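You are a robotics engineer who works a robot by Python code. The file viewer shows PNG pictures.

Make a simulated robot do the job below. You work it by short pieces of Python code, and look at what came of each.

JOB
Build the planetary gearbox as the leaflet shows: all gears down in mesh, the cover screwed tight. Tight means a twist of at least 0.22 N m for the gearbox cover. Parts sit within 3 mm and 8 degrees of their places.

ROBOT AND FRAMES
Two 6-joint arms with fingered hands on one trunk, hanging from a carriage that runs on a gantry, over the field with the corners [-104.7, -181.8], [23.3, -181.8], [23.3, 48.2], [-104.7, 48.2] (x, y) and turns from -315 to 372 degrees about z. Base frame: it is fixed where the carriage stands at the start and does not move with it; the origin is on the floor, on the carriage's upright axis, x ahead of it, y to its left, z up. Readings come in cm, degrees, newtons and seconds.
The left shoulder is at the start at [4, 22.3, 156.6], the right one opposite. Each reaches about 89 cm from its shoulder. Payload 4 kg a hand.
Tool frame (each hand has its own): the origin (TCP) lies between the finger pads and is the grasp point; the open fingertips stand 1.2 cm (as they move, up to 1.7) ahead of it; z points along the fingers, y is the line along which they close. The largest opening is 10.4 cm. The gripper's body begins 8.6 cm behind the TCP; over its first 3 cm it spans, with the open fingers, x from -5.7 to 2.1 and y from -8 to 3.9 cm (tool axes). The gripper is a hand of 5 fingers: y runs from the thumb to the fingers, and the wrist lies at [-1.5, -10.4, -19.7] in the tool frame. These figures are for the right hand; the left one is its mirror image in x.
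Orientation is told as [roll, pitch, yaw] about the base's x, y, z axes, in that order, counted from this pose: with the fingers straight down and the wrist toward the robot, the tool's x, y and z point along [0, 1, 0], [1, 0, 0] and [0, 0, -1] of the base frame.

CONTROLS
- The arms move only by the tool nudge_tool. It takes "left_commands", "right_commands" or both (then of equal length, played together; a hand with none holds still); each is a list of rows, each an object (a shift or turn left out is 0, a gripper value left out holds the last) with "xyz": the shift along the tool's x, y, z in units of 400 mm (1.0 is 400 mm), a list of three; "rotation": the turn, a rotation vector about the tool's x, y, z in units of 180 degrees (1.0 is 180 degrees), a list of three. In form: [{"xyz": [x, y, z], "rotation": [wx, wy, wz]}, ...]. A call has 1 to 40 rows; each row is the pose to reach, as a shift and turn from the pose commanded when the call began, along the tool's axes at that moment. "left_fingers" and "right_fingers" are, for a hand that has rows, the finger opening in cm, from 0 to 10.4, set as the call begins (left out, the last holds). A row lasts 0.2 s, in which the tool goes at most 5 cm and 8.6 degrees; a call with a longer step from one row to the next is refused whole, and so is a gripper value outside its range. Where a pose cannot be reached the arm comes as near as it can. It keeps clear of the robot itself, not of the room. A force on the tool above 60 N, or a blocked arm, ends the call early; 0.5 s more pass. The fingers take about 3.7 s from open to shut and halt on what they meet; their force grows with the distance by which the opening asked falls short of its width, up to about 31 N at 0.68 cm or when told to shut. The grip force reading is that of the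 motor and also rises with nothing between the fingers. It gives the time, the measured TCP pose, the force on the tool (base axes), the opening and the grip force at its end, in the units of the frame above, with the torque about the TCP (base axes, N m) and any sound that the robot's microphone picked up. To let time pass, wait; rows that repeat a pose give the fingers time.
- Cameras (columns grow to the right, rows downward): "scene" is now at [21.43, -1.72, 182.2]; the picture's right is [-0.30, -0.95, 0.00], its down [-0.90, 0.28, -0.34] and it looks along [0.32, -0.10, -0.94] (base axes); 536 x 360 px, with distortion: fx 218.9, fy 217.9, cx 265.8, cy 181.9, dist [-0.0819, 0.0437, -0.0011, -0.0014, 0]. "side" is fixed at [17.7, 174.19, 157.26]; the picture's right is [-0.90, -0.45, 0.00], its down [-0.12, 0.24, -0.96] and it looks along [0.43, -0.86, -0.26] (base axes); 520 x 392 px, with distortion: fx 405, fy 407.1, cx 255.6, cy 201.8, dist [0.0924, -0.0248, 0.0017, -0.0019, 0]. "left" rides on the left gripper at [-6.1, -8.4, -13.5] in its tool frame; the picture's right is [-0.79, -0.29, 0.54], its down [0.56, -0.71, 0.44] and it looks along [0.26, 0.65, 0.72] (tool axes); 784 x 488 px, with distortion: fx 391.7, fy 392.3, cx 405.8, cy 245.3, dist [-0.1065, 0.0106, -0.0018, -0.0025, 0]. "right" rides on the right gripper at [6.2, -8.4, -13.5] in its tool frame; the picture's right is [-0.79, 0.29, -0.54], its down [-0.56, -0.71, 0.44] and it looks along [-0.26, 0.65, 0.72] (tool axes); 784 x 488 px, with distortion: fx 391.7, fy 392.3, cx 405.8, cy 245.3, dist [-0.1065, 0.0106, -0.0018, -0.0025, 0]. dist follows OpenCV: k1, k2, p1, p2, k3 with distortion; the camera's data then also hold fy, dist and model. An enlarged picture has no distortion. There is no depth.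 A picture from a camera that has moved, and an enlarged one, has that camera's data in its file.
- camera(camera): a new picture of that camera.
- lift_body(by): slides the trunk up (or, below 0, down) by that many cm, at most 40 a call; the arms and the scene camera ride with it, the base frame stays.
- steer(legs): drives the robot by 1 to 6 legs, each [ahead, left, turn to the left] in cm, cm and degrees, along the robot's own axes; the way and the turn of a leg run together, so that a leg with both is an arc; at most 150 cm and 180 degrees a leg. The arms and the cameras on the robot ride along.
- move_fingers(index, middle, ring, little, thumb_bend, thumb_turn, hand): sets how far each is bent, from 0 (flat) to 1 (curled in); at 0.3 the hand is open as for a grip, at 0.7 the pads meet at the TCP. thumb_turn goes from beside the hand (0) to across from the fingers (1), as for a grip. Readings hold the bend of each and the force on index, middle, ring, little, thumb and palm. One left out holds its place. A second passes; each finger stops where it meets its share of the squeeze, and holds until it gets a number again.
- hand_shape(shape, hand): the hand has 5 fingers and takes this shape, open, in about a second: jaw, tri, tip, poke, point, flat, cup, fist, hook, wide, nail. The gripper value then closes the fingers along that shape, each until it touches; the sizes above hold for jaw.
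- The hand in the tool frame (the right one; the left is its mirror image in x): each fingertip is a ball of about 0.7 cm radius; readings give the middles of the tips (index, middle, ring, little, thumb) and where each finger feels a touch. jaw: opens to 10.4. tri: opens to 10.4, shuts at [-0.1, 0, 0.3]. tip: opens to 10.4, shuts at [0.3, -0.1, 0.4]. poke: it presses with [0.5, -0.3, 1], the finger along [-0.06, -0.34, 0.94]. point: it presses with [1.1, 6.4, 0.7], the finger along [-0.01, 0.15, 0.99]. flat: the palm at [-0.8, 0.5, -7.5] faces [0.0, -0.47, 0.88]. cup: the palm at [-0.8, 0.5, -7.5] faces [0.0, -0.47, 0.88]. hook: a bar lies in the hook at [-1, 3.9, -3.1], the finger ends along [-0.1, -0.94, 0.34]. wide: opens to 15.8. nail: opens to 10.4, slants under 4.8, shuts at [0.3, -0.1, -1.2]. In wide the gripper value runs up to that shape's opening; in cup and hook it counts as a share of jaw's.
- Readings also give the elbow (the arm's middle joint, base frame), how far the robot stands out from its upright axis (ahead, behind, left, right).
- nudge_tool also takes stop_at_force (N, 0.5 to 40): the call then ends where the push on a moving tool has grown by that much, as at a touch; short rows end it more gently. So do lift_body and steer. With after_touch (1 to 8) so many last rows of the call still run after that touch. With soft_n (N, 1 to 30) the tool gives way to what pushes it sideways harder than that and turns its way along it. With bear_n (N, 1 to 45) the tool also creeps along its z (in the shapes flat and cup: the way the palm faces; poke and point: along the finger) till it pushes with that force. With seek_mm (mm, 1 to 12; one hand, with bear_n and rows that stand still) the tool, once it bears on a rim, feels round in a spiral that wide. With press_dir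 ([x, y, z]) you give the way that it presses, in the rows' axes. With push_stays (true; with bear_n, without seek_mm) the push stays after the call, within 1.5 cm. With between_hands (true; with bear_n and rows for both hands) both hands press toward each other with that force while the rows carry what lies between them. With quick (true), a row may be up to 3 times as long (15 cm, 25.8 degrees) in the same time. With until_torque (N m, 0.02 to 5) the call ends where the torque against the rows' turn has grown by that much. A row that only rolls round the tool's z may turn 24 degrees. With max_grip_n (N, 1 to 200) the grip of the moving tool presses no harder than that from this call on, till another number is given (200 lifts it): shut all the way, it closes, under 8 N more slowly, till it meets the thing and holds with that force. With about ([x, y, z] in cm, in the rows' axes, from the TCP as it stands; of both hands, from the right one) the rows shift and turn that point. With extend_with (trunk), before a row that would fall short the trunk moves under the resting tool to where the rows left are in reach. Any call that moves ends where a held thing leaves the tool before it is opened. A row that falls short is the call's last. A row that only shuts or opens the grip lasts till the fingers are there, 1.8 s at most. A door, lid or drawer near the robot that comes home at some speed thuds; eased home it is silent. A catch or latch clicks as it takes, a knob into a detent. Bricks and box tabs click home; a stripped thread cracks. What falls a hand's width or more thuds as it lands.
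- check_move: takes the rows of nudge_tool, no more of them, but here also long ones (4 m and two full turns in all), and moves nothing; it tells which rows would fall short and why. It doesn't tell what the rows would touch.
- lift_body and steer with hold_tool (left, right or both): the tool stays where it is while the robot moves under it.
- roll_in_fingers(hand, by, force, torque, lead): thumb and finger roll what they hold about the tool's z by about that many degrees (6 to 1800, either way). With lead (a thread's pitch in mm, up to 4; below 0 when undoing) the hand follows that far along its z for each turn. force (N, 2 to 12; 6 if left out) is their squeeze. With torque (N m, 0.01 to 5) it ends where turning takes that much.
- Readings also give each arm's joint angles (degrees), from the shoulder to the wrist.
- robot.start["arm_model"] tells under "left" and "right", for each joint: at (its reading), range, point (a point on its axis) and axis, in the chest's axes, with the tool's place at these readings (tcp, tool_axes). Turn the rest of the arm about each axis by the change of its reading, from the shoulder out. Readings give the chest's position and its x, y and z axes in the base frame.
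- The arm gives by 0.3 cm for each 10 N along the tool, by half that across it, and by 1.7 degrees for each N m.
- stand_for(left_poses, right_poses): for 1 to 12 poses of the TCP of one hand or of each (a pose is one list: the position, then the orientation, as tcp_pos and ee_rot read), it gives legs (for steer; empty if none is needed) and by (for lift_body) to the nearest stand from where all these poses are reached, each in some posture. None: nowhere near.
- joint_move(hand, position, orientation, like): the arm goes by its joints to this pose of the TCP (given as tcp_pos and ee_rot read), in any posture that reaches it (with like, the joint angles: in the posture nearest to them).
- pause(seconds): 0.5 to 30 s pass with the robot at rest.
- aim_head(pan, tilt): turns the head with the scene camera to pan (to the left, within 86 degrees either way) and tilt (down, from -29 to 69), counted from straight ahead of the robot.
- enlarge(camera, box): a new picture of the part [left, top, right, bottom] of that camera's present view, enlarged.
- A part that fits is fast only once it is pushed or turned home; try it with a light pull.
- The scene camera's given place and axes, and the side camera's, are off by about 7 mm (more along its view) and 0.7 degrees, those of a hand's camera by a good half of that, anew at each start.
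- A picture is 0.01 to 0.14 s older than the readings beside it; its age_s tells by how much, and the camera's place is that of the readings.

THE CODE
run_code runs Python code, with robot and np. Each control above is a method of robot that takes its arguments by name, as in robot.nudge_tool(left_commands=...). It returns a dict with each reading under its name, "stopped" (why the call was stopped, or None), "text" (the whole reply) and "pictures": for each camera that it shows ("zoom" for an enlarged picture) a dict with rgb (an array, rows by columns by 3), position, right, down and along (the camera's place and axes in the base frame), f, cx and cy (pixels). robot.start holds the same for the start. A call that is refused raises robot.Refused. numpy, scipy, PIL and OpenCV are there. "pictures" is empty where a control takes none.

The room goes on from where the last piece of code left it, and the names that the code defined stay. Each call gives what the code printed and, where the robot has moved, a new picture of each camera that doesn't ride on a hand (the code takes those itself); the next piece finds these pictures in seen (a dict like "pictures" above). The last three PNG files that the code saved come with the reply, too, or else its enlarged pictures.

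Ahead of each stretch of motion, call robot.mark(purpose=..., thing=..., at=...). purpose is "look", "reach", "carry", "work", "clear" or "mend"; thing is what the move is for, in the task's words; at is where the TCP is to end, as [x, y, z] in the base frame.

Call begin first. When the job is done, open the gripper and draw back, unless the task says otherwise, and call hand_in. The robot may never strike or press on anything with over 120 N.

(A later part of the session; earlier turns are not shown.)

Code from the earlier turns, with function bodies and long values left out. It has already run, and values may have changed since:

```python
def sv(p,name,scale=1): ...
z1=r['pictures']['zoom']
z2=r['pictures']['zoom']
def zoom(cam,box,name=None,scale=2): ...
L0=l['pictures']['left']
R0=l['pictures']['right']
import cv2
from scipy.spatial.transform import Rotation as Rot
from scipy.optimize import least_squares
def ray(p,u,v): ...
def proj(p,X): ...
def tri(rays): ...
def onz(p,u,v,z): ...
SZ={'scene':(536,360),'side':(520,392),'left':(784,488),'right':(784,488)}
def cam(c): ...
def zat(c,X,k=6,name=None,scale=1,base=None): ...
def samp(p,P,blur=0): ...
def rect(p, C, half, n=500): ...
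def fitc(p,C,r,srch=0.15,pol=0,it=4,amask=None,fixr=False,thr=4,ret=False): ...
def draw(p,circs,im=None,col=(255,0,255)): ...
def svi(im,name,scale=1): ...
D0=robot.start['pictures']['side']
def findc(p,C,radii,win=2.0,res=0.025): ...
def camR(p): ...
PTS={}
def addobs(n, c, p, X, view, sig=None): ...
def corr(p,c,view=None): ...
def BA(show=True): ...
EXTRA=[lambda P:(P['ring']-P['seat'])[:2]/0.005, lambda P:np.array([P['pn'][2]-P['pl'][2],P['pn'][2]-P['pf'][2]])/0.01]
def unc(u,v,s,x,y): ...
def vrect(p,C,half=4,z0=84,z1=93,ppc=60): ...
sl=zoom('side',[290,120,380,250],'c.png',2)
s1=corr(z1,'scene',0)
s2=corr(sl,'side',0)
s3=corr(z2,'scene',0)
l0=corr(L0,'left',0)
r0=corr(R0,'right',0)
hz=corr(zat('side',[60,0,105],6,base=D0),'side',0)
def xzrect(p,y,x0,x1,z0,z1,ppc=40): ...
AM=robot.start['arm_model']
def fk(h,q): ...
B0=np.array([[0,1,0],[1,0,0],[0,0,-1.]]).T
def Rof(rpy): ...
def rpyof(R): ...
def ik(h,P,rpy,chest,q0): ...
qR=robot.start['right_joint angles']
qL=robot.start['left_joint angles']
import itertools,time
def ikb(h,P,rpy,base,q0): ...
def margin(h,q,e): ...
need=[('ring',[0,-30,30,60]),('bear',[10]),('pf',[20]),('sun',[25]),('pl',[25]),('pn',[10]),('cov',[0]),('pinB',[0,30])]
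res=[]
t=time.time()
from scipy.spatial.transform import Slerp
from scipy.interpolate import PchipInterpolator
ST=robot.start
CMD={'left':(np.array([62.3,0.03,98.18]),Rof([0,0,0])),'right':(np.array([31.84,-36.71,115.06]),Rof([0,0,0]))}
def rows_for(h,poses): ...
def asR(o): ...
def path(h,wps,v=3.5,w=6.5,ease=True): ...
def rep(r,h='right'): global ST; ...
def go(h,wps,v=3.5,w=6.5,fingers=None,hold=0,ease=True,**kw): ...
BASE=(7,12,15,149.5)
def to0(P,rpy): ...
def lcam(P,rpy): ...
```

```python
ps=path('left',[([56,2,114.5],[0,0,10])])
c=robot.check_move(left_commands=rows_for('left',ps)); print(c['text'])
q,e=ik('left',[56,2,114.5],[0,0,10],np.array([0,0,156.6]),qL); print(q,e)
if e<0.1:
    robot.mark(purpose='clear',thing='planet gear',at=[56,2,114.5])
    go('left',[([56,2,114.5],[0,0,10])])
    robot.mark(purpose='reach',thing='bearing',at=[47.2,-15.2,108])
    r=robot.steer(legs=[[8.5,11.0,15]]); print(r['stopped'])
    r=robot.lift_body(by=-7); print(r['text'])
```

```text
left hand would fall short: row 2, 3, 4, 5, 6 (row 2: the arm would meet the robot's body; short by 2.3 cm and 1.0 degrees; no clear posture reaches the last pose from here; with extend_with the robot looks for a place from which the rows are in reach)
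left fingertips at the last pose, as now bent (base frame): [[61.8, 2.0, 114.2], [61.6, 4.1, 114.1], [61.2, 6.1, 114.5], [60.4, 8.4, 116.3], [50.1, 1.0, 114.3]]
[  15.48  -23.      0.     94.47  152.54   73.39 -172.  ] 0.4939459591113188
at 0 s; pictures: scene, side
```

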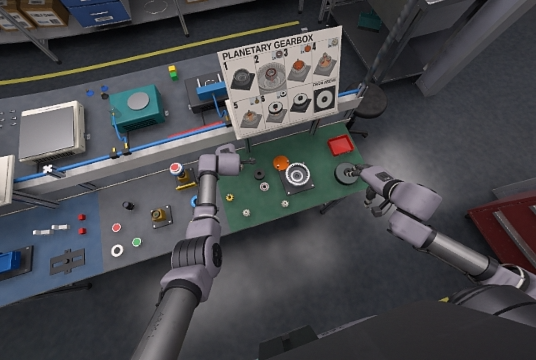

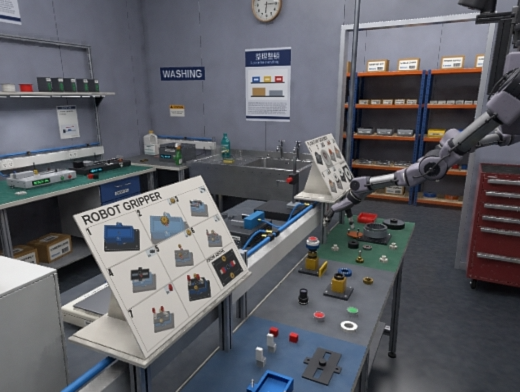

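```python
for P,rpy in (([58,8,114],[0,0,0]),([58,8,114],[0,0,10]),([58,8,114],[0,0,25]),([58,6,114],[10,0,10]),([58,8,114],[-15,0,15]),([60,6,114],[-10,0,20])):
    c=robot.check_move(left_commands=rows_for('left',path('left',[(P,rpy)]))); q,e=ik('left',P,rpy,np.array([0,0,156.6]),qL)
    print(P,rpy,q.round(0),round(e,1),c['text'].split('\n')[0][:170])
for BASE in ((7,12,15,149.5),(7,14,18,150)):
  for n,y in (('sun',25),('pl',25),('pf',20),('pn',15),('bear',15),('cov',10),('ring',15),('ring',-40),('ring',70),('pinB',15)):
    P0,r0_=to0(PTS[n]+[0,0,0.3],[0,0,y]); P1,_=to0(PTS[n]*[1,1,0]+[0,0,98],[0,0,y])
    c=robot.check_move(right_commands=rows_for('right',[(P1,Rof(r0_)),(P0,Rof(r0_))])); q,e=ik('right',P1,r0_,np.array([0,0,156.6]),qR)
    print(BASE,n,y,q.round(0),c['text'].split('\n')[0][:150])
```

```text
[58, 8, 114] [0, 0, 0] [  19.  -12.    0.   92.  164.   74. -172.] 2.5 left hand would fall short: row 3, 4, 5, 6 (row 3: the arm would meet the robot's body; short by 3.0 cm and 0.0 degrees; the last pose is in reach with the trunk moved by
[58, 8, 114] [0, 0, 10] [  18.  -14.    0.   93.  160.   75. -171.] 0.0 left hand would fall short: row 2, 3, 4, 5, 6 (row 2: the arm would meet the robot's body; short by 0.7 cm and 0.0 degrees; the last pose is in reach with the trunk moved
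[58, 8, 114] [0, 0, 25] [  19.  -18.    0.   93.  147.   77. -157.] 0.0 left hand would fall short: row 2, 3, 4, 5, 6 (row 2: the arm would meet the robot's body; short by 1.6 cm and 2.0 degrees; no clear posture reaches the last pose from he
[58, 6, 114] [10, 0, 10] [  20.  -22.    0.   89.  143.   74. -172.] 0.5 left hand would fall short: row 2, 3, 4, 5, 6 (row 2: the arm would meet the robot's body; short by 1.8 cm and 1.0 degrees; no clear posture reaches the last pose from he
[58, 8, 114] [-15, 0, 15] [  15.  -12.    0.   96.  164.   71. -159.] 2.0 left hand would fall short: row 3, 4, 5, 6 (row 3: the arm would meet the robot's body; short by 3.1 cm and 4.0 degrees; no clear posture reaches the last pose from here;
[60, 6, 114] [-10, 0, 20] [  20.  -14.    0.   89.  162.   71. -157.] 0.0 left hand would fall short: row 3, 4, 5, 6 (row 3: the arm would meet the robot's body; short by 3.6 cm and 5.0 degrees; the last pose is in reach with the trunk moved by
(7, 12, 15, 149.5) sun 25 [-11. -18.   0. 111.  -7. -64. -18.] right hand would fall short: row 1, 2 (row 1: the arm would meet the robot's body; short by 5.0 cm and 2.0 degrees; another posture of the arm reaches
(7, 12, 15, 149.5) pl 25 [-28. -16.   0. 125.  -1. -61. -22.] right hand would fall short: row 1, 2 (row 1: the arm would meet the robot's body; short by 2.7 cm and 1.0 degrees; another posture of the arm reaches
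(7, 12, 15, 149.5) pf 20 [  6.   5.   0.  95.   8. -63.  -5.] every row is in reach
(7, 12, 15, 149.5) pn 15 [-48.  32.   0. 124.   5. -39.  29.] every row is in reach
(7, 12, 15, 149.5) bear 15 [-21.  16.   0. 117.  10. -58.   8.] every row is in reach
(7, 12, 15, 149.5) cov 10 [-61.  73.   0.  74.  30.  18.  48.] right hand would fall short: row 1, 2 (row 1: the arm can't take that pose from this posture; short by 34.9 cm and 4.0 degrees; another posture of the
(7, 12, 15, 149.5) ring 15 [-40.  54.   0. 108.  23. -29.  32.] every row is in reach
(7, 12, 15, 149.5) ring -40 [-26.  30.   0. 110.  -9. -68.  74.] every row is in reach
(7, 12, 15, 149.5) ring 70 [-25.  63.   0.  97.  98. -48. -69.] right hand would fall short: row 1 (row 1: the arm can't take that pose from this posture; short by 13.2 cm and 47.0 degrees; another posture of the a
(7, 12, 15, 149.5) pinB 15 [ -7.  35.   0.  96.  32. -51.   4.] every row is in reach
(7, 14, 18, 150) sun 25 [-14. -11.   0. 114.  -3. -63. -13.] every row is in reach
(7, 14, 18, 150) pl 25 [-32.  -7.   0. 126.   2. -58. -13.] every row is in reach
(7, 14, 18, 150) pf 20 [  1.  12.   0.  97.  12. -61.  -1.] every row is in reach
(7, 14, 18, 150) pn 15 [-55.  41.   0. 120.  -6. -29.  49.] every row is in reach
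(7, 14, 18, 150) bear 15 [-27.  25.   0. 117.  11. -52.  18.] every row is in reach
(7, 14, 18, 150) cov 10 [-58.  67.   0.  63.  14.  25.  60.] right hand would fall short: row 1, 2 (row 1: the arm can't take that pose from this posture; short by 39.2 cm and 8.0 degrees; another posture of the
(7, 14, 18, 150) ring 15 [-49.  61.   0. 103.   9. -17.  55.] right hand would fall short: row 1 (row 1: the arm can't take that pose from this posture; short by 13.8 cm and 3.0 degrees; another posture of the ar
(7, 14, 18, 150) ring -40 [-33.  38.   0. 109.  -6. -64.  85.] every row is in reach
(7, 14, 18, 150) ring 70 [-33.  71.   0.  93. 113. -41. -79.] right hand would fall short: row 1, 2 (row 1: the arm can't take that pose from this posture; short by 17.1 cm and 48.0 degrees; another posture of th
(7, 14, 18, 150) pinB 15 [-13.  42.   0.  95.  36. -44.   9.] every row is in reach
at 0 s; pictures: scene, side
```

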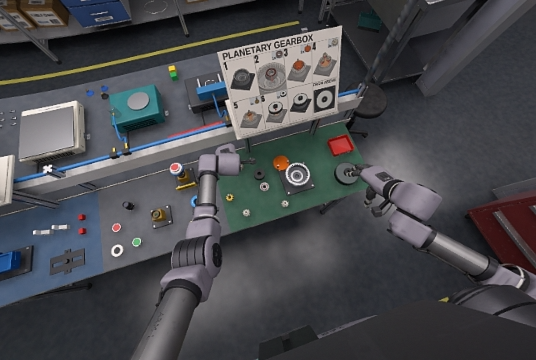

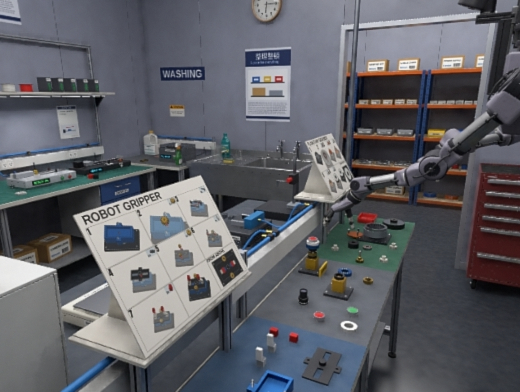

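```python
def margin(h,q,e):
    rg=np.array(AM[h]['range']); m=np.minimum(q-rg[:,0],rg[:,1]-q); m[2]=99; m[1]=(q[1]+15)*2.5; m[3]=min(m[3],(q[3]-10)); return min(m.min(),(abs(q[5])-15))-e*10
need=[('ring',[-15,15,45],(90,101)),('bear',[15],(86,100)),('pf',[20],(87,97)),('sun',[30],(88,101)),('pl',[30],(87,99)),('pn',[15],(87,99))]
res=[]
for b in itertools.product((-4,2,7),(10,16),(0,8,15),(156.6,150,143)):
    ms=[]
    for n,ys,zs in need:
        mm=[]
        for y in ys:
          for z in zs:
            q,e=ikb('right',PTS[n]*[1,1,0]+[0,0,z],[0,0,y],b,[7,0,0,80,0,-50,-y]); mm.append(margin('right',q,e))
        ms.append(min(mm))
    mc=min(margin('right',*ikb('right',PTS['cov']*[1,1,0]+[0,0,z],[0,0,-30],b,[7,30,0,80,0,-50,30])) for z in(88,102))
    res.append((round(min(ms)),b,np.round(ms),round(mc)))
for r in sorted(res,key=lambda r:-r[0])[:14]: print(r)
```

```text
(16, (-4, 16, 15, 143), array([16., 31., 33., 32., 18., 17.]), -27)
(15, (-4, 16, 15, 150), array([21., 23., 15., 32., 29., 18.]), 5)
(11, (-4, 10, 15, 150), array([24., 24., 11., 11., 18., 22.]), 8)
(11, (2, 16, 15, 150), array([11., 23., 24., 26., 21., 13.]), -21)
(10, (-4, 16, 8, 143), array([35., 37., 30., 10., 23., 22.]), 19)
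(6, (-4, 10, 15, 143), array([31., 31., 32.,  6., 13., 16.]), -20)
(5, (2, 16, 8, 150), array([25., 26., 22.,  5., 22., 21.]), 8)
(5, (2, 16, 15, 156.6), array([11., 12.,  5., 21., 18.,  7.]), -19)
(4, (7, 16, 8, 156.6), array([13., 15., 11.,  4., 20., 10.]), -3)
(3, (7, 16, 15, 156.6), array([ 9., 11., 13., 21., 16.,  3.]), -8)
(-1, (2, 16, 8, 143), array([27., 26., 37., -1., 14., 15.]), -22)
(-2, (2, 10, 15, 156.6), array([14., 12., -2.,  4., 12., 10.]), -4)
(-3, (2, 10, 15, 150), array([21., 25., 23., -3.,  4., 19.]), -17)
(-4, (7, 16, 8, 150), array([21., 26., 27., -4., 15., 17.]), -14)
at 0 s; pictures: none, as the robot has not moved
```

```python
res=[]
for b in itertools.product((-6,-3),(18,21),(4,8,11),(146,143)):
    ms=[]
    for n,ys,zs in need:
        ms.append(min(margin('right',*ikb('right',PTS[n]*[1,1,0]+[0,0,z],[0,0,y],b,[7,0,0,80,0,-50,-y])) for y in ys for z in zs))
    mc=min(margin('right',*ikb('right',PTS['cov']*[1,1,0]+[0,0,z],[0,0,-30],b,[7,30,0,80,0,-50,30])) for z in(88,102))
    res.append((round(min(ms)),b,np.round(ms),round(mc)))
for r in sorted(res,key=lambda r:-r[0])[:8]: print(r)
BASE=(-4,20,8,145)
def from0(P,R):
    Rz=Rot.from_euler('z',BASE[2],degrees=True).as_matrix(); return Rz@P+[BASE[0],BASE[1],BASE[3]],Rz@R
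rng=np.random.default_rng(0); c=[]
for i in range(20000):
    q=np.array([rng.uniform(-10,45),rng.uniform(-12,40),0,rng.uniform(50,125),rng.uniform(110,163),rng.uniform(15,50),rng.uniform(-171,-100)])
    P,R,o=fk('left',q); P1,R1=from0(P,R); lc=lcam(P1,rpyof(R1)); d=PTS['ring']-lc['position']
    if d@lc['along']<0.6*np.linalg.norm(d) or P1[2]<104: continue
    u,v=proj(lc,PTS['ring'])[0]
    if 430<u<740 and 40<v<450: c.append((np.linalg.norm(d),q.round(0),P1,lc['position'],round(u),round(v)))
print(len(c))
for x in sorted(c,key=lambda x:x[0])[:10]: print(x)
```

```text
(24, (-3, 21, 8, 146), array([29., 31., 25., 34., 24., 25.]), 3)
(23, (-6, 18, 11, 143), array([32., 36., 28., 32., 23., 25.]), 16)
(23, (-3, 18, 11, 146), array([27., 31., 26., 29., 23., 24.]), 10)
(22, (-6, 18, 8, 143), array([36., 37., 23., 22., 26., 26.]), 18)
(22, (-6, 21, 8, 143), array([34., 36., 22., 32., 25., 28.]), 3)
(22, (-6, 21, 11, 143), array([31., 34., 28., 33., 23., 22.]), 7)
(20, (-3, 18, 8, 146), array([31., 32., 24., 20., 25., 26.]), 13)
(20, (-3, 21, 8, 143), array([32., 36., 32., 31., 20., 25.]), 16)
0
at 0 s; pictures: none, as the robot has not moved
```

```python
BASE=(-5,19,9,144)
for qt in ([20,0,0,85,156,37,-162],[10,5,0,95,156,37,-162],[25,-5,0,75,156,37,-162]):
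    P,R,o=fk('left',qt); P1,R1=from0(P,R); Pw=P+[0,0,156.6]
    c=robot.check_move(left_commands=rows_for('left',path('left',[(Pw,R)])))
    print(qt,Pw,rpyof(R),'final',P1,'wrist',from0(o[5],R)[0],'elbow',from0(o[3],R)[0],c['text'].split('\n')[0][:150])
```

```text
[20, 0, 0, 85, 156, 37, -162] [ 69.16  20.61 117.28] [  7.44 -33.73   8.72] final [ 60.08  50.18 104.68] wrist [ 41.68  43.18 115.32] elbow [  9.9   43.93 112.7 ] every row is in reach
[10, 5, 0, 95, 156, 37, -162] [ 63.49  25.07 115.27] [ 13.33 -34.38   6.29] final [ 53.79  53.7  102.67] wrist [ 35.64  45.54 112.9 ] elbow [  3.82  46.01 110.77] every row is in reach
[25, -5, 0, 75, 156, 37, -162] [ 70.77  14.81 114.66] [  3.2  -28.12   8.59] final [ 62.58  44.7  102.06] wrist [ 44.79  39.48 114.59] elbow [ 12.95  41.38 114.21] every row is in reach
at 0 s; pictures: scene, side
```

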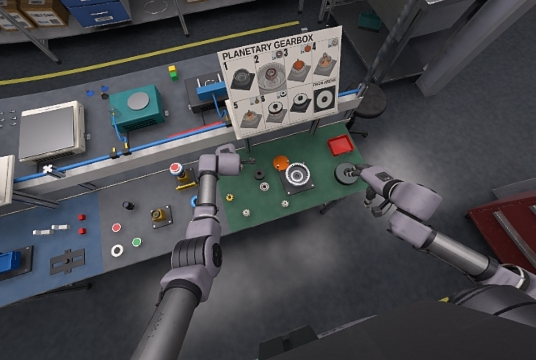

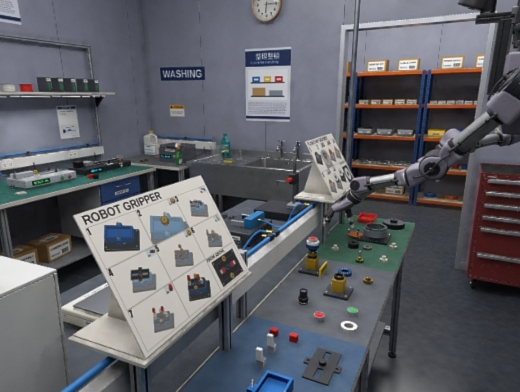

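```python
for qt in ([-25,25,0,125,156,37,-162],[-30,30,0,130,156,37,-162],[-35,25,0,135,156,40,-162]):
    wps=[]
    for u in (0.25,0.5,0.75,1):
        P,R,o=fk('left',np.array(qL)*(1-u)+u*np.array(qt)); wps.append((P+[0,0,156.6],R))
    P1,R1=from0(P,R); Pw=P+[0,0,156.6]
    c=robot.check_move(left_commands=rows_for('left',path('left',wps,4.5,8)))
    c2=robot.check_move(left_commands=rows_for('left',path('left',wps[-1:],4.5,8)))
    print(qt,[w[0] for w in wps],rpyof(R),'final',P1,'wrist',from0(o[5],R)[0],'elbow',from0(o[3],R)[0],c['text'].split('\n')[0][:150],'|',c2['text'].split('\n')[0][:150])
```

```text
[-25, 25, 0, 125, 156, 37, -162] [array([60.14, 14.81, 96.2 ]), array([54.98, 26.47, 98.66]), array([ 48.87,  32.22, 104.94]), array([ 42.53,  31.19, 113.19])] [ 33.97 -27.5  -14.69] final [ 32.13  56.46 100.59] wrist [ 14.03  48.44 111.03] elbow [-17.12  54.38 114.45] every row is in reach | left hand would fall short: row 2, 3, 4, 5, 6, 7, 8, 9, 10 (row 2: the arm would meet the robot's body; short by 2.5 cm and 3.0 degrees; another postu
[-30, 30, 0, 130, 156, 37, -162] [array([59.5 , 16.5 , 95.76]), array([53.49, 28.9 , 98.66]), array([ 46.83,  33.93, 105.74]), array([ 40.01,  31.  , 114.52])] [ 37.37 -25.94 -20.58] final [ 29.67  55.88 101.92] wrist [ 11.19  48.66 112.28] elbow [-19.36  56.72 116.68] every row is in reach | left hand would fall short: row 2, 3, 4, 5, 6, 7, 8, 9, 10, 11 (row 2: the arm would meet the robot's body; short by 2.3 cm and 3.0 degrees; another p
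[-35, 25, 0, 135, 156, 40, -162] [array([58.53, 14.99, 95.45]), array([51.57, 26.3 , 97.94]), array([ 43.91,  30.91, 104.87]), array([ 36.3 ,  28.34, 114.26])] [ 31.18 -25.03 -14.98] final [ 26.42  52.67 101.66] wrist [  8.64  45.56 113.25] elbow [-22.03  53.6  116.72] every row is in reach | left hand would fall short: row 2, 3, 4, 5, 6, 7, 8, 9, 10, 11 (row 2: the arm would meet the robot's body; short by 2.6 cm and 3.0 degrees; another p
at 0 s; pictures: scene, side
```

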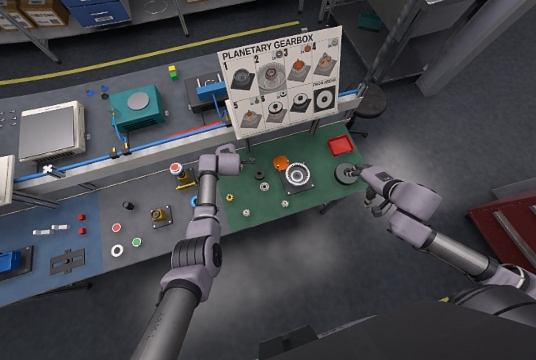

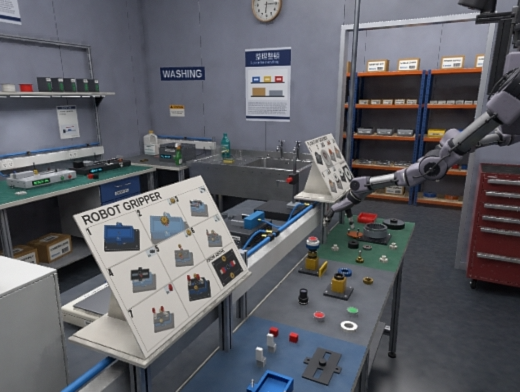

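```python
wps=[]
for qt in ([19,-8,0,69,156,38,-162],[-4,6,0,105,156,39,-162],[-35,25,0,135,156,40,-162]):
    P,R,o=fk('left',qt); wps.append((P+[0,0,156.6],R))
ps=path('left',wps,4.5,8); print(np.array([p for p,_ in ps]))
c=robot.check_move(left_commands=rows_for('left',ps)); print(c['text'])
if 'every row' in c['text'] and min(p[2] for p,_ in ps)>97.9:
    robot.mark(purpose='clear',thing='planet gear',at=wps[-1][0].tolist())
    go('left',wps,4.5,8)
    robot.mark(purpose='reach',thing='bearing',at=[32.2,-12.3,102.5])
    a=Rot.from_euler('z',-4.5,degrees=True).apply([-5,19,0])
    r=robot.steer(legs=[[float(a[0]),float(a[1]),9]]); print(r['stopped'])
    r=robot.lift_body(by=-12.6); print(r['stopped'])
    r=robot.hand_shape(shape='tri',hand='right'); ST=r; print(r['text'])
    R1=cam('right'); sv(R1,'a.png')
```

```text
[[ 62.74   1.66  98.93]
 [ 63.26   4.85 100.41]
 [ 63.47   8.7  102.2 ]
 [ 63.34  12.41 103.91]
 [ 62.01  16.45 105.62]
 [ 59.64  20.38 107.29]
 [ 56.73  23.59 108.82]
 [ 53.77  25.45 110.14]
 [ 50.49  26.53 111.31]
 [ 46.59  27.42 112.37]
 [ 42.16  28.05 113.32]
 [ 38.31  28.31 113.97]
 [ 36.3   28.34 114.26]]
every row is in reach
left fingertips at the last pose, as now bent (base frame): [[41.5, 26.2, 115.9], [41.6, 28.1, 116.9], [41.4, 29.8, 118.2], [40.2, 31.2, 120.5], [31.2, 29.9, 111.6]]
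t 3.1 stop: None | pos [36.35, 28.4, 114.19] rot [31.0, -25.3, -15.3] cmd [ 36.3   28.34 114.26] F [-0.2, 0.0, -0.4] T [-0.01, 0.04, 0.0] gap 10.36 grip 0.1 ff [0.0, 0.1, 0.0, 0.0, 0.0, 0.1]
   ["left joints allow a turn about the tool's z of: [0.0, -40.0]"]
None
None
time_s: 7.9
left_tcp_pos: [26.41, 52.81, 101.49]
left_ee_rot: [31.1, -25.2, -6.2]
left_wrist_force: [0.8, -0.5, -0.2]
left_torque: [0.01, -0.01, -0.02]
left_finger_gap: 10.36
left_grasp_force: 0.1
left_shape: jaw
left_bend: [0.3, 0.3, 0.3, 0.3, 0.3, 0.98]
left_finger forces: [0.1, 0.0, 0.0, 0.1, 0.0, 0.0]
left_fingertips: [[-1.07, 5.74, 0.2], [1.05, 5.9, 0.35], [3.04, 5.9, 0.06], [5.51, 5.49, -1.8], [0.01, -5.87, 0.15]]
left_joint angles: [-35.2, 25.0, 0.0, 134.7, 155.8, 39.3, -161.7]
left_elbow: [-22.14, 53.72, 116.78]
right_tcp_pos: [32.16, -12.09, 102.44]
right_ee_rot: [0.1, -0.1, 9.0]
right_wrist_force: [-0.2, -0.5, -0.4]
right_torque: [-0.01, 0.02, -0.01]
right_finger_gap: 10.37
right_grasp_force: 0.1
right_shape: tri
right_bend: [0.3, 0.3, 0.92, 0.92, 0.3, 0.98]
right_finger forces: [0.1, 0.0, 0.1, 0.1, 0.1, 0.0]
right_fingertips: [[1.08, 5.76, 0.26], [-1.03, 5.91, 0.47], [-2.59, -0.71, -5.06], [-4.18, -1.09, -5.5], [0.0, -5.92, 0.17]]
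right_joint angles: [-43.0, 53.6, 0.0, 135.6, 10.2, -52.0, 46.8]
right_elbow: [-4.74, -31.24, 127.08]
trunk travel left (down, up): [-61.3, 18.7]
robot x, y, heading: [-5.04, 19.02, 9.2]
stands out: [42.5, 18.5, 43.8, 58.2]
chest position: [-5.13, 19.09, 144.01]
chest axes: [[0.9877, 0.1565, 0.0], [-0.1565, 0.9877, 0.0], [0.0, 0.0, 1.0]]
head pan, tilt: [-17.6, 70.1]
at 8 s; pictures: scene, side, a.png
```

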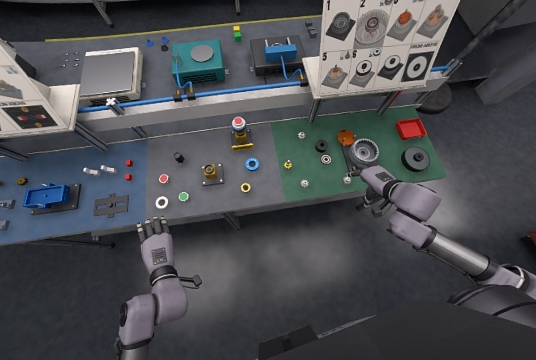

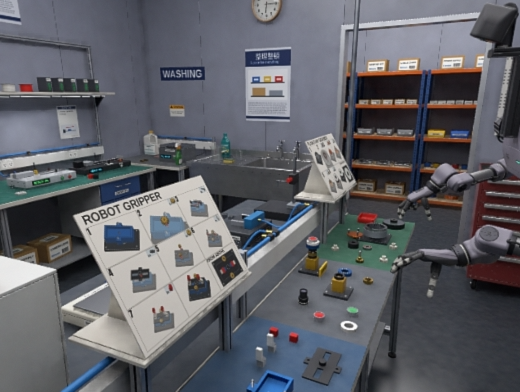

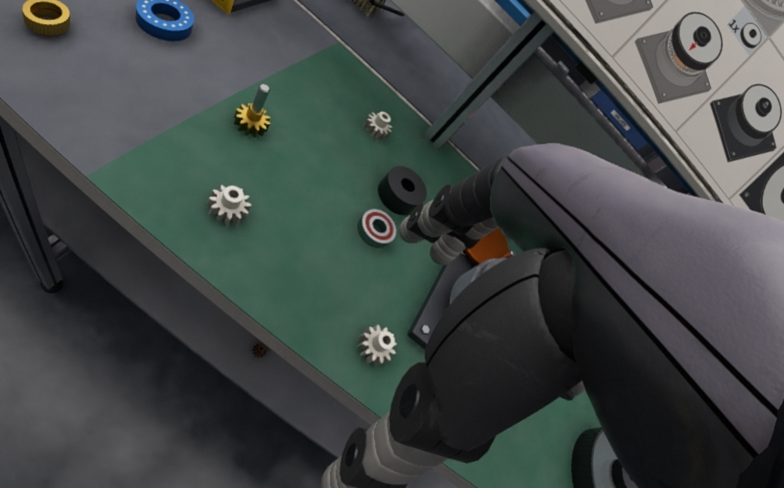

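```python
P_,R_=from0(np.array([31.84,-36.71,115.06-156.6]),Rof([0,0,0])); print(P_)
CMD['right']=(np.array([32.17,-12.15,102.45]),Rof([0,0,9]))
FR={'ring':([5.3],5.3,-1),'seat':([2.03,2.81],2.81,-1),'bear':([0.85,1.2,1.65,2.0],2.0,-1),'pn':([0.4,0.8],0.4,1),'pl':([0.4,0.8],0.4,1),'pf':([0.4,0.8],0.4,1),'blk':([0.93,2.55],0.93,1),'cov':([0.6,1.85],0.6,1),'sun':([0.4],0.4,-1)}
ZV={}
def measure(c,names,view,win=0.6,out=None):
    b=cam(c); tl=[]
    for n in names:
        rs,rf,pol=FR[n]; d=np.linalg.norm(PTS[n]-b['position']); k=min(6,SZ[c][1]/(b['f']*(2*max(rs)+4.0)/d))
        p=corr(zat(c,PTS[n],k,base=corr(b,c)),c); ZV[n,c,view]=p
        C1=findc(p,PTS[n],rs,win); C2,r,q=fitc(p,C1,rf,0.12,pol); print(n,c,C2,C2-PTS[n],round(r,3),q)
        if q[1]>100: addobs(n,c,p,C2,view)
        pp=dict(p); pp['rgb']=draw(p,[(C2,r)]); tl.append(rect(pp,C2,max(max(rs)*1.2,2.6),300))
    if out: svi(np.hstack(tl),out)
measure('scene',['ring','seat','bear','pn','pl','pf','blk','cov','sun'],1)
measure('right',['bear','pn','pl','pf','blk','sun'],1,out='a.png')
BA()
zoom('right',[200,312,330,393],'b.png',1)
hz=corr(zat('side',[32,-12,106],6,base=D0),'side',0); sv(hz,'c.png',2)
```

```text
[ 32.19 -12.28 102.46]
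ring scene [ 50.83 -26.1   91.48] [0.09 0.08 0.  ] 5.276 (0.0171, 138)
seat scene [ 50.85 -26.11  88.86] [0.11 0.07 0.  ] 2.789 (0.0095, 142)
bear scene [ 51.37 -10.61  85.97] [0.09 0.   0.  ] 2.001 (0.0081, 168)
pn scene [ 40.74 -17.02  87.19] [0.11 0.04 0.  ] 0.397 (0.01, 173)
pl scene [42.05  0.72 87.19] [ 0.12 -0.02  0.  ] 0.396 (0.0073, 170)
pf scene [64.48 -2.77 87.19] [ 0.08 -0.04  0.  ] 0.397 (0.008, 158)
blk scene [ 57.85 -10.18  87.19] [0.09 0.   0.  ] 0.93 (0.0096, 168)
cov scene [ 45.54 -49.84  88.93] [0.06 0.22 0.  ] 0.599 (0.0088, 155)
sun scene [51.2   6.02 89.85] [ 0.13 -0.09  0.  ] 0.4 (0.0056, 166)
bear right [ 51.21 -10.36  85.97] [-0.06  0.25  0.  ] 2.008 (0.0048, 180)
pn right [ 40.54 -16.78  87.19] [-0.09  0.29  0.  ] 0.413 (0.0013, 180)
pl right [41.79  0.97 87.19] [-0.13  0.23  0.  ] 0.412 (0.0012, 180)
pf right [64.36 -2.5  87.19] [-0.05  0.23  0.  ] 0.412 (0.0033, 180)
blk right [57.71 -9.94 87.19] [-0.06  0.24  0.  ] 0.944 (0.0032, 180)
sun right [51.02  6.38 89.85] [-0.04  0.27  0.  ] 0.404 (0.0021, 180)
scene [-0.55  1.18 -0.74] [-0.21  0.42  0.12] sd [0.22 0.28 0.28] [0.14 0.11 0.12]
side [ 0.18  0.02 -0.35] [-0.   -0.15  0.25] sd [0.39 0.34 0.52] [0.1  0.12 0.09]
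left [-0.03  0.11  0.08] [0.09 0.03 0.19] sd [0.22 0.22 0.27] [0.25 0.28 0.22]
right [ 0.45 -0.04  0.42] [-0.13 -0.13  0.44] sd [0.21 0.2  0.25] [0.1  0.11 0.1 ]
bear [ 51.18 -10.62  85.79] [0.24 0.22 0.26]
blk [ 57.69 -10.2   87.  ] [0.25 0.22 0.26]
cov [ 45.37 -50.27  88.66] [0.27 0.25 0.29]
pf [64.34 -2.75 87.  ] [0.25 0.23 0.26]
pl [41.81  0.79 87.  ] [0.22 0.21 0.26]
pn [ 40.51 -17.07  87.  ] [0.23 0.21 0.26]
ring [ 50.67 -26.26  91.27] [0.25 0.22 0.26]
seat [ 50.67 -26.26  88.63] [0.25 0.22 0.26]
sun [50.98  6.15 89.74] [0.23 0.22 0.25]
rms 0.0148 worst [('sun', ('side', 0), 0.063), ('pl', ('side', 0), 0.044), ('sun', ('scene', 1), 0.018), ('cov', ('side', 0), 0.017)]
at 8 s; pictures: a.png, b.png, c.png
```

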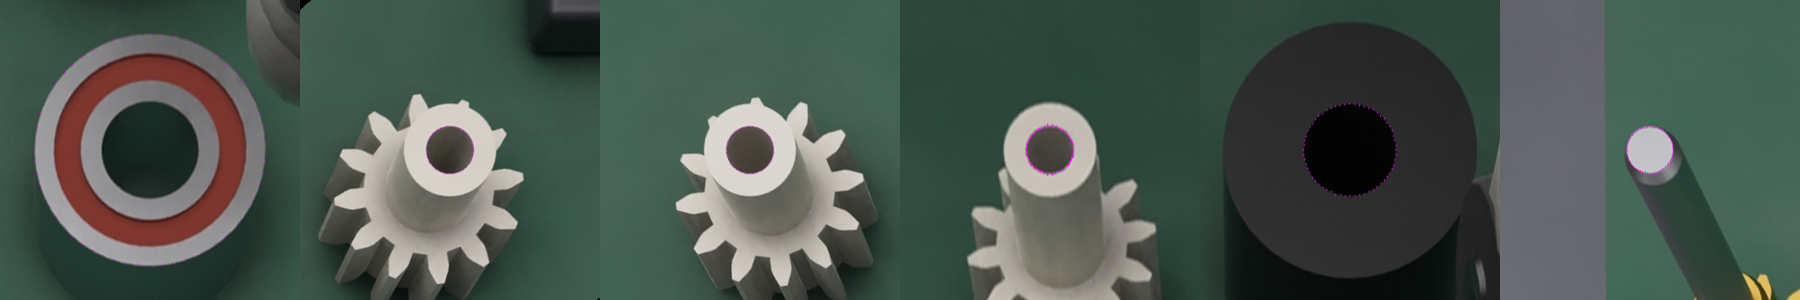

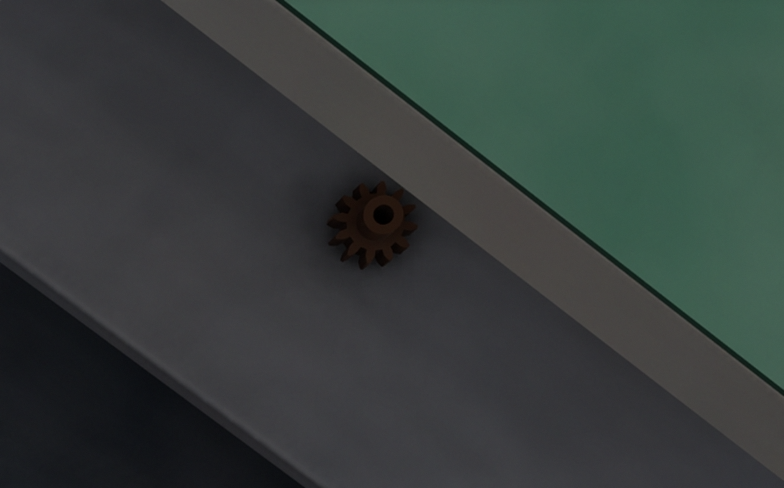

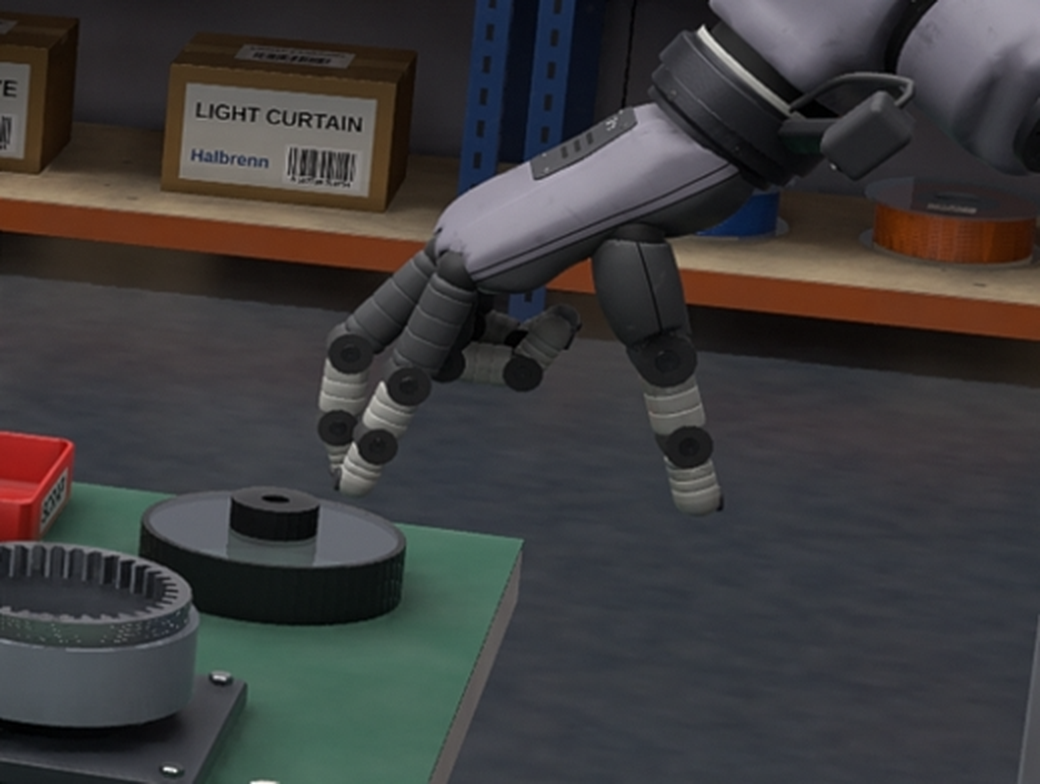

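```python
def tool(r=None,h='right'):
    r=r or ST; return np.array(r[h+'_tcp_pos']),Rof(r[h+'_ee_rot'])
def trect(p,x,T=None,y0=-8,y1=8,z0=-9,z1=3,ppc=48):
    P,R=T or tool(); Zz,Yy=np.meshgrid(np.arange(z0,z1,1/ppc),np.arange(y1,y0,-1/ppc),indexing='ij')
    W=P+np.stack([np.full_like(Yy,x),Yy,Zz],-1)@R.T
    im=np.nan_to_num(samp(p,W)*1.5).clip(0,255).astype(np.uint8)
    for zz in range(int(np.ceil(z0)),int(z1)+1):
        yy=int(round((zz-z0)*ppc))
        if 0<=yy<im.shape[0]: im[yy,::6]=(255,255,0); cv2.putText(im,str(zz),(0,yy-2),0,0.4,(255,255,0))
    for y in range(int(np.ceil(y0)),int(y1)+1):
        xx=int(round((y1-y)*ppc))
        if 0<=xx<im.shape[1]: im[::6,xx]=(0,255,255); cv2.putText(im,str(y),(xx+2,12),0,0.4,(0,255,255))
    return im
def drawtips(p,r=None,rad=0.7):
    r=r or ST; P,R=tool(r); im=p['rgb'].copy()
    for t in r['right_fingertips']:
        W=P+R@t; d=W-p['position']; d/=np.linalg.norm(d); a=np.cross(d,[0,0,1]); a/=np.linalg.norm(a); b=np.cross(d,a)
        A=np.radians(np.arange(0,360,10.)); 
        for u,v in proj(p,W+rad*(np.outer(np.cos(A),a)+np.outer(np.sin(A),b))):
            if 0<=u<im.shape[1]-1 and 0<=v<im.shape[0]-1: im[int(round(v)),int(round(u))]=(255,0,0)
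    return im
svi(np.hstack([trect(hz,0.5),trect(hz,-2.8)]),'a.png')
P,R=tool()
sz=corr(zat('scene',P,6),'scene',1)
svi(np.hstack([drawtips(sz)[:357],drawtips(hz)[:357]]),'b.png',1.7)
rz=corr(zat('right',P+R@[0,5.8,0],4),'right',1)
svi(drawtips(rz),'c.png',1.3)
```

```text
at 8 s; pictures: a.png, b.png, c.png
```

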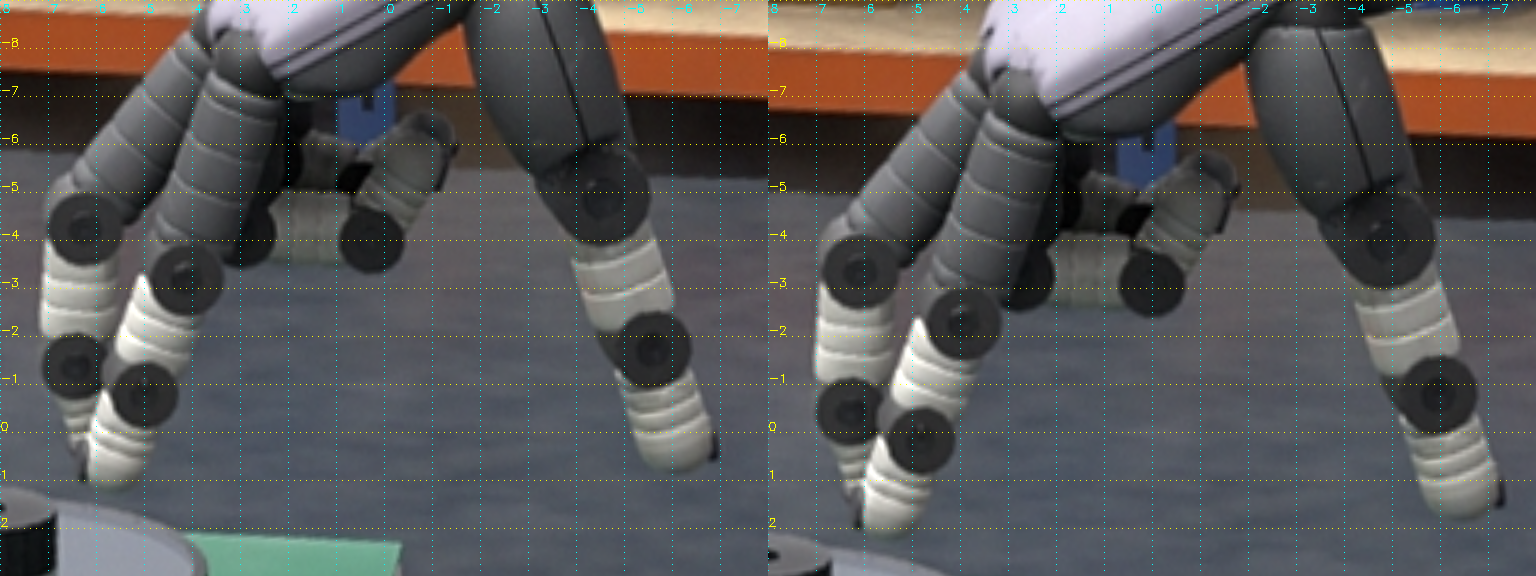

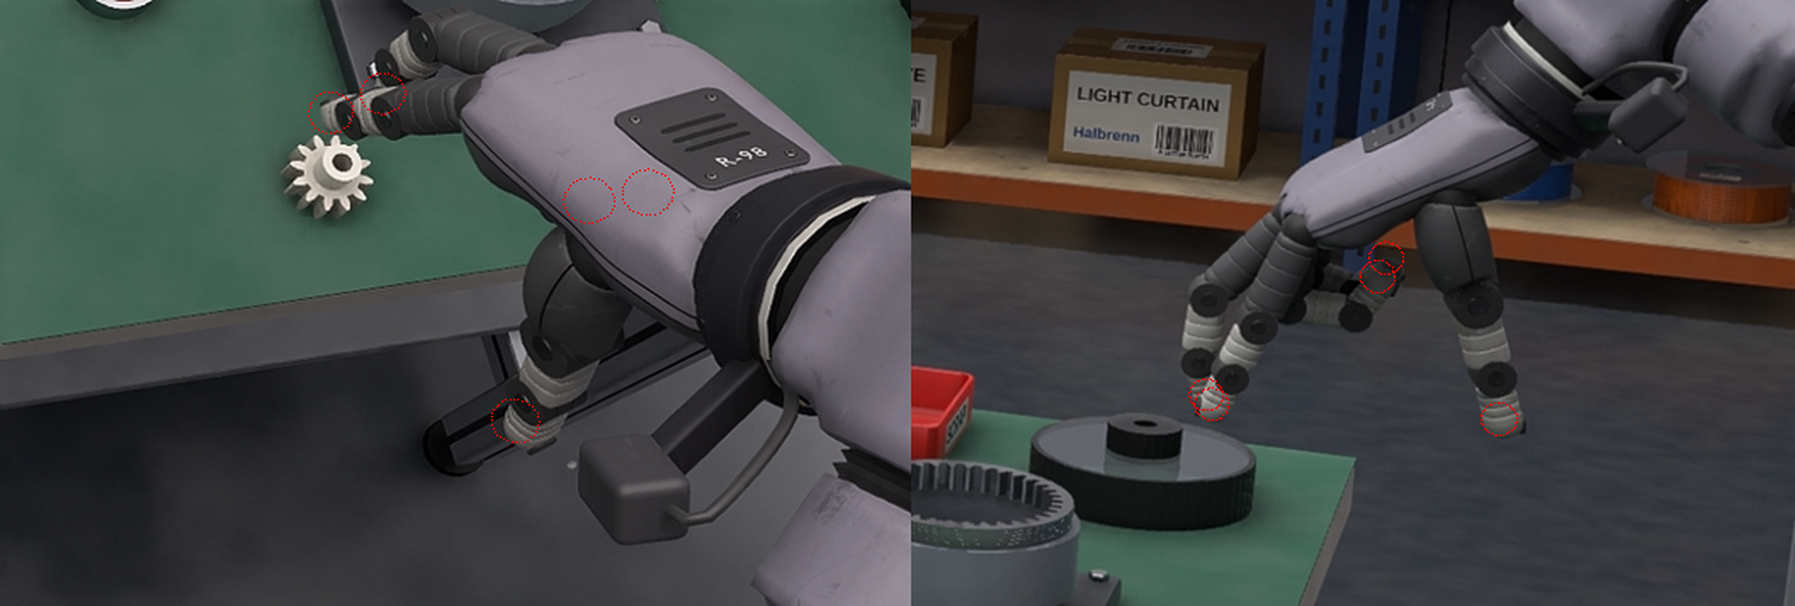

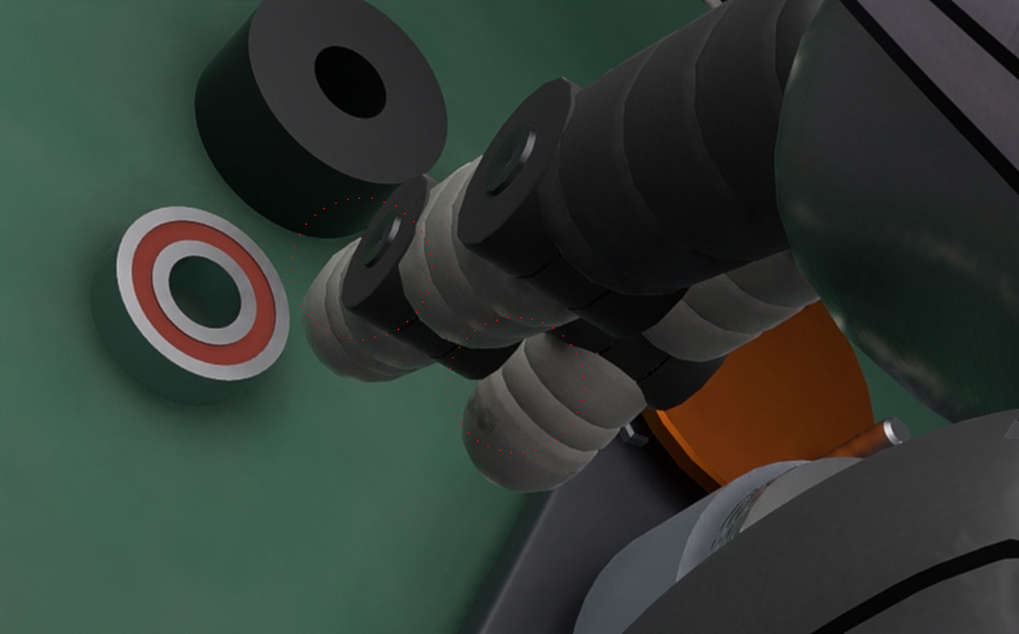

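```python
def addtip(name,c,p,uv,W,view,sig=0.06):
    o,d=ray(p,*uv); X=o+d*np.linalg.norm(W-o); addobs(name,c,p,X,view,sig=0.03); EXTRA.append(lambda P,name=name,W=W.copy():(P[name]-W)/sig)
P,R=tool()
addtip('_i1','right',rz,(370/1.3,318/1.3),P+R@ST['right_fingertips'][0],1,0.08)
addtip('_m1','right',rz,(527/1.3,428/1.3),P+R@ST['right_fingertips'][1],1,0.08)
BA()
T=PTS['bear']*[1,1,0]+[0,0,91.5]
print(ikb('right',T,[0,0,50],BASE,qR), ikb('right',PTS['seat']+[0,0,1],[0,0,50],BASE,qR))
robot.mark(purpose='reach',thing='bearing',at=(PTS['bear']).tolist())
go('right',[(T+[-4,-0.3,4.5],[0,0,41]),(T,[0,0,50])],fingers=5.6)
print(ST['right_fingertips'])
R2=cam('right'); svi(drawtips(corr(R2,'right')),'a.png',1.3)
hz=corr(zat('side',T,6,base=D0),'side',0); svi(drawtips(hz),'b.png',2)
```

```text
scene [-0.88  1.01 -0.82] [-0.22  0.38  0.05] sd [0.15 0.24 0.25] [0.14 0.1  0.11]
side [ 0.08 -0.03 -0.59] [-0.   -0.22  0.23] sd [0.38 0.32 0.51] [0.1  0.11 0.09]
left [-0.38  0.11  0.19] [ 0.06 -0.14  0.17] sd [0.17 0.16 0.25] [0.24 0.28 0.22]
right [ 0.35 -0.46  0.41] [-0.1  -0.17  0.38] sd [0.08 0.08 0.25] [0.1  0.11 0.1 ]
_i1 [ 37.65 -10.15 102.16] [0.07 0.06 0.07]
_m1 [ 38.16 -12.2  101.99] [0.07 0.06 0.07]
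bear [ 51.39 -10.25  85.93] [0.2  0.09 0.2 ]
blk [57.91 -9.82 87.14] [0.21 0.09 0.2 ]
cov [ 45.64 -49.89  88.79] [0.23 0.15 0.23]
pf [64.54 -2.36 87.14] [0.22 0.1  0.2 ]
pl [42.01  1.15 87.14] [0.19 0.08 0.2 ]
pn [ 40.74 -16.71  87.14] [0.19 0.08 0.2 ]
ring [ 50.91 -25.88  91.4 ] [0.21 0.09 0.2 ]
seat [ 50.91 -25.88  88.77] [0.21 0.09 0.21]
sun [51.17  6.52 89.89] [0.2  0.09 0.2 ]
rms 0.0147 worst [('sun', ('side', 0), 0.064), ('pl', ('side', 0), 0.045), ('sun', ('scene', 1), 0.019), ('cov', ('side', 0), 0.016)]
(array([ 12.02,  25.29,   0.  ,  82.03,  51.64, -68.8 , -48.41]), np.float64(1.8166696034458633e-12)) (array([ 20.21,  38.68,   0.  ,  54.76,  71.68, -67.13, -72.17]), np.float64(2.4437501187920668e-14))
t 9.8 stop: None | pos [51.32, -9.99, 91.3] rot [0.3, -0.2, 50.0] cmd [ 51.39 -10.25  91.5 ] F [-0.2, -1.0, 1.1] T [0.03, 0.03, 0.0] gap 5.41 grip 0.1 ff [0.1, 0.0, 0.0, 0.1, 0.1, 0.0]
   ["right joints allow a turn about the tool's z of: [190.0, -70.0]"]
[[0.84, 3.5, 0.38], [-0.99, 3.49, 0.36], [-2.65, -0.75, -5.5], [-4.24, -0.94, -6.13], [0.07, -3.62, 0.32]]
at 10 s; pictures: scene, side, a.png, b.png
```

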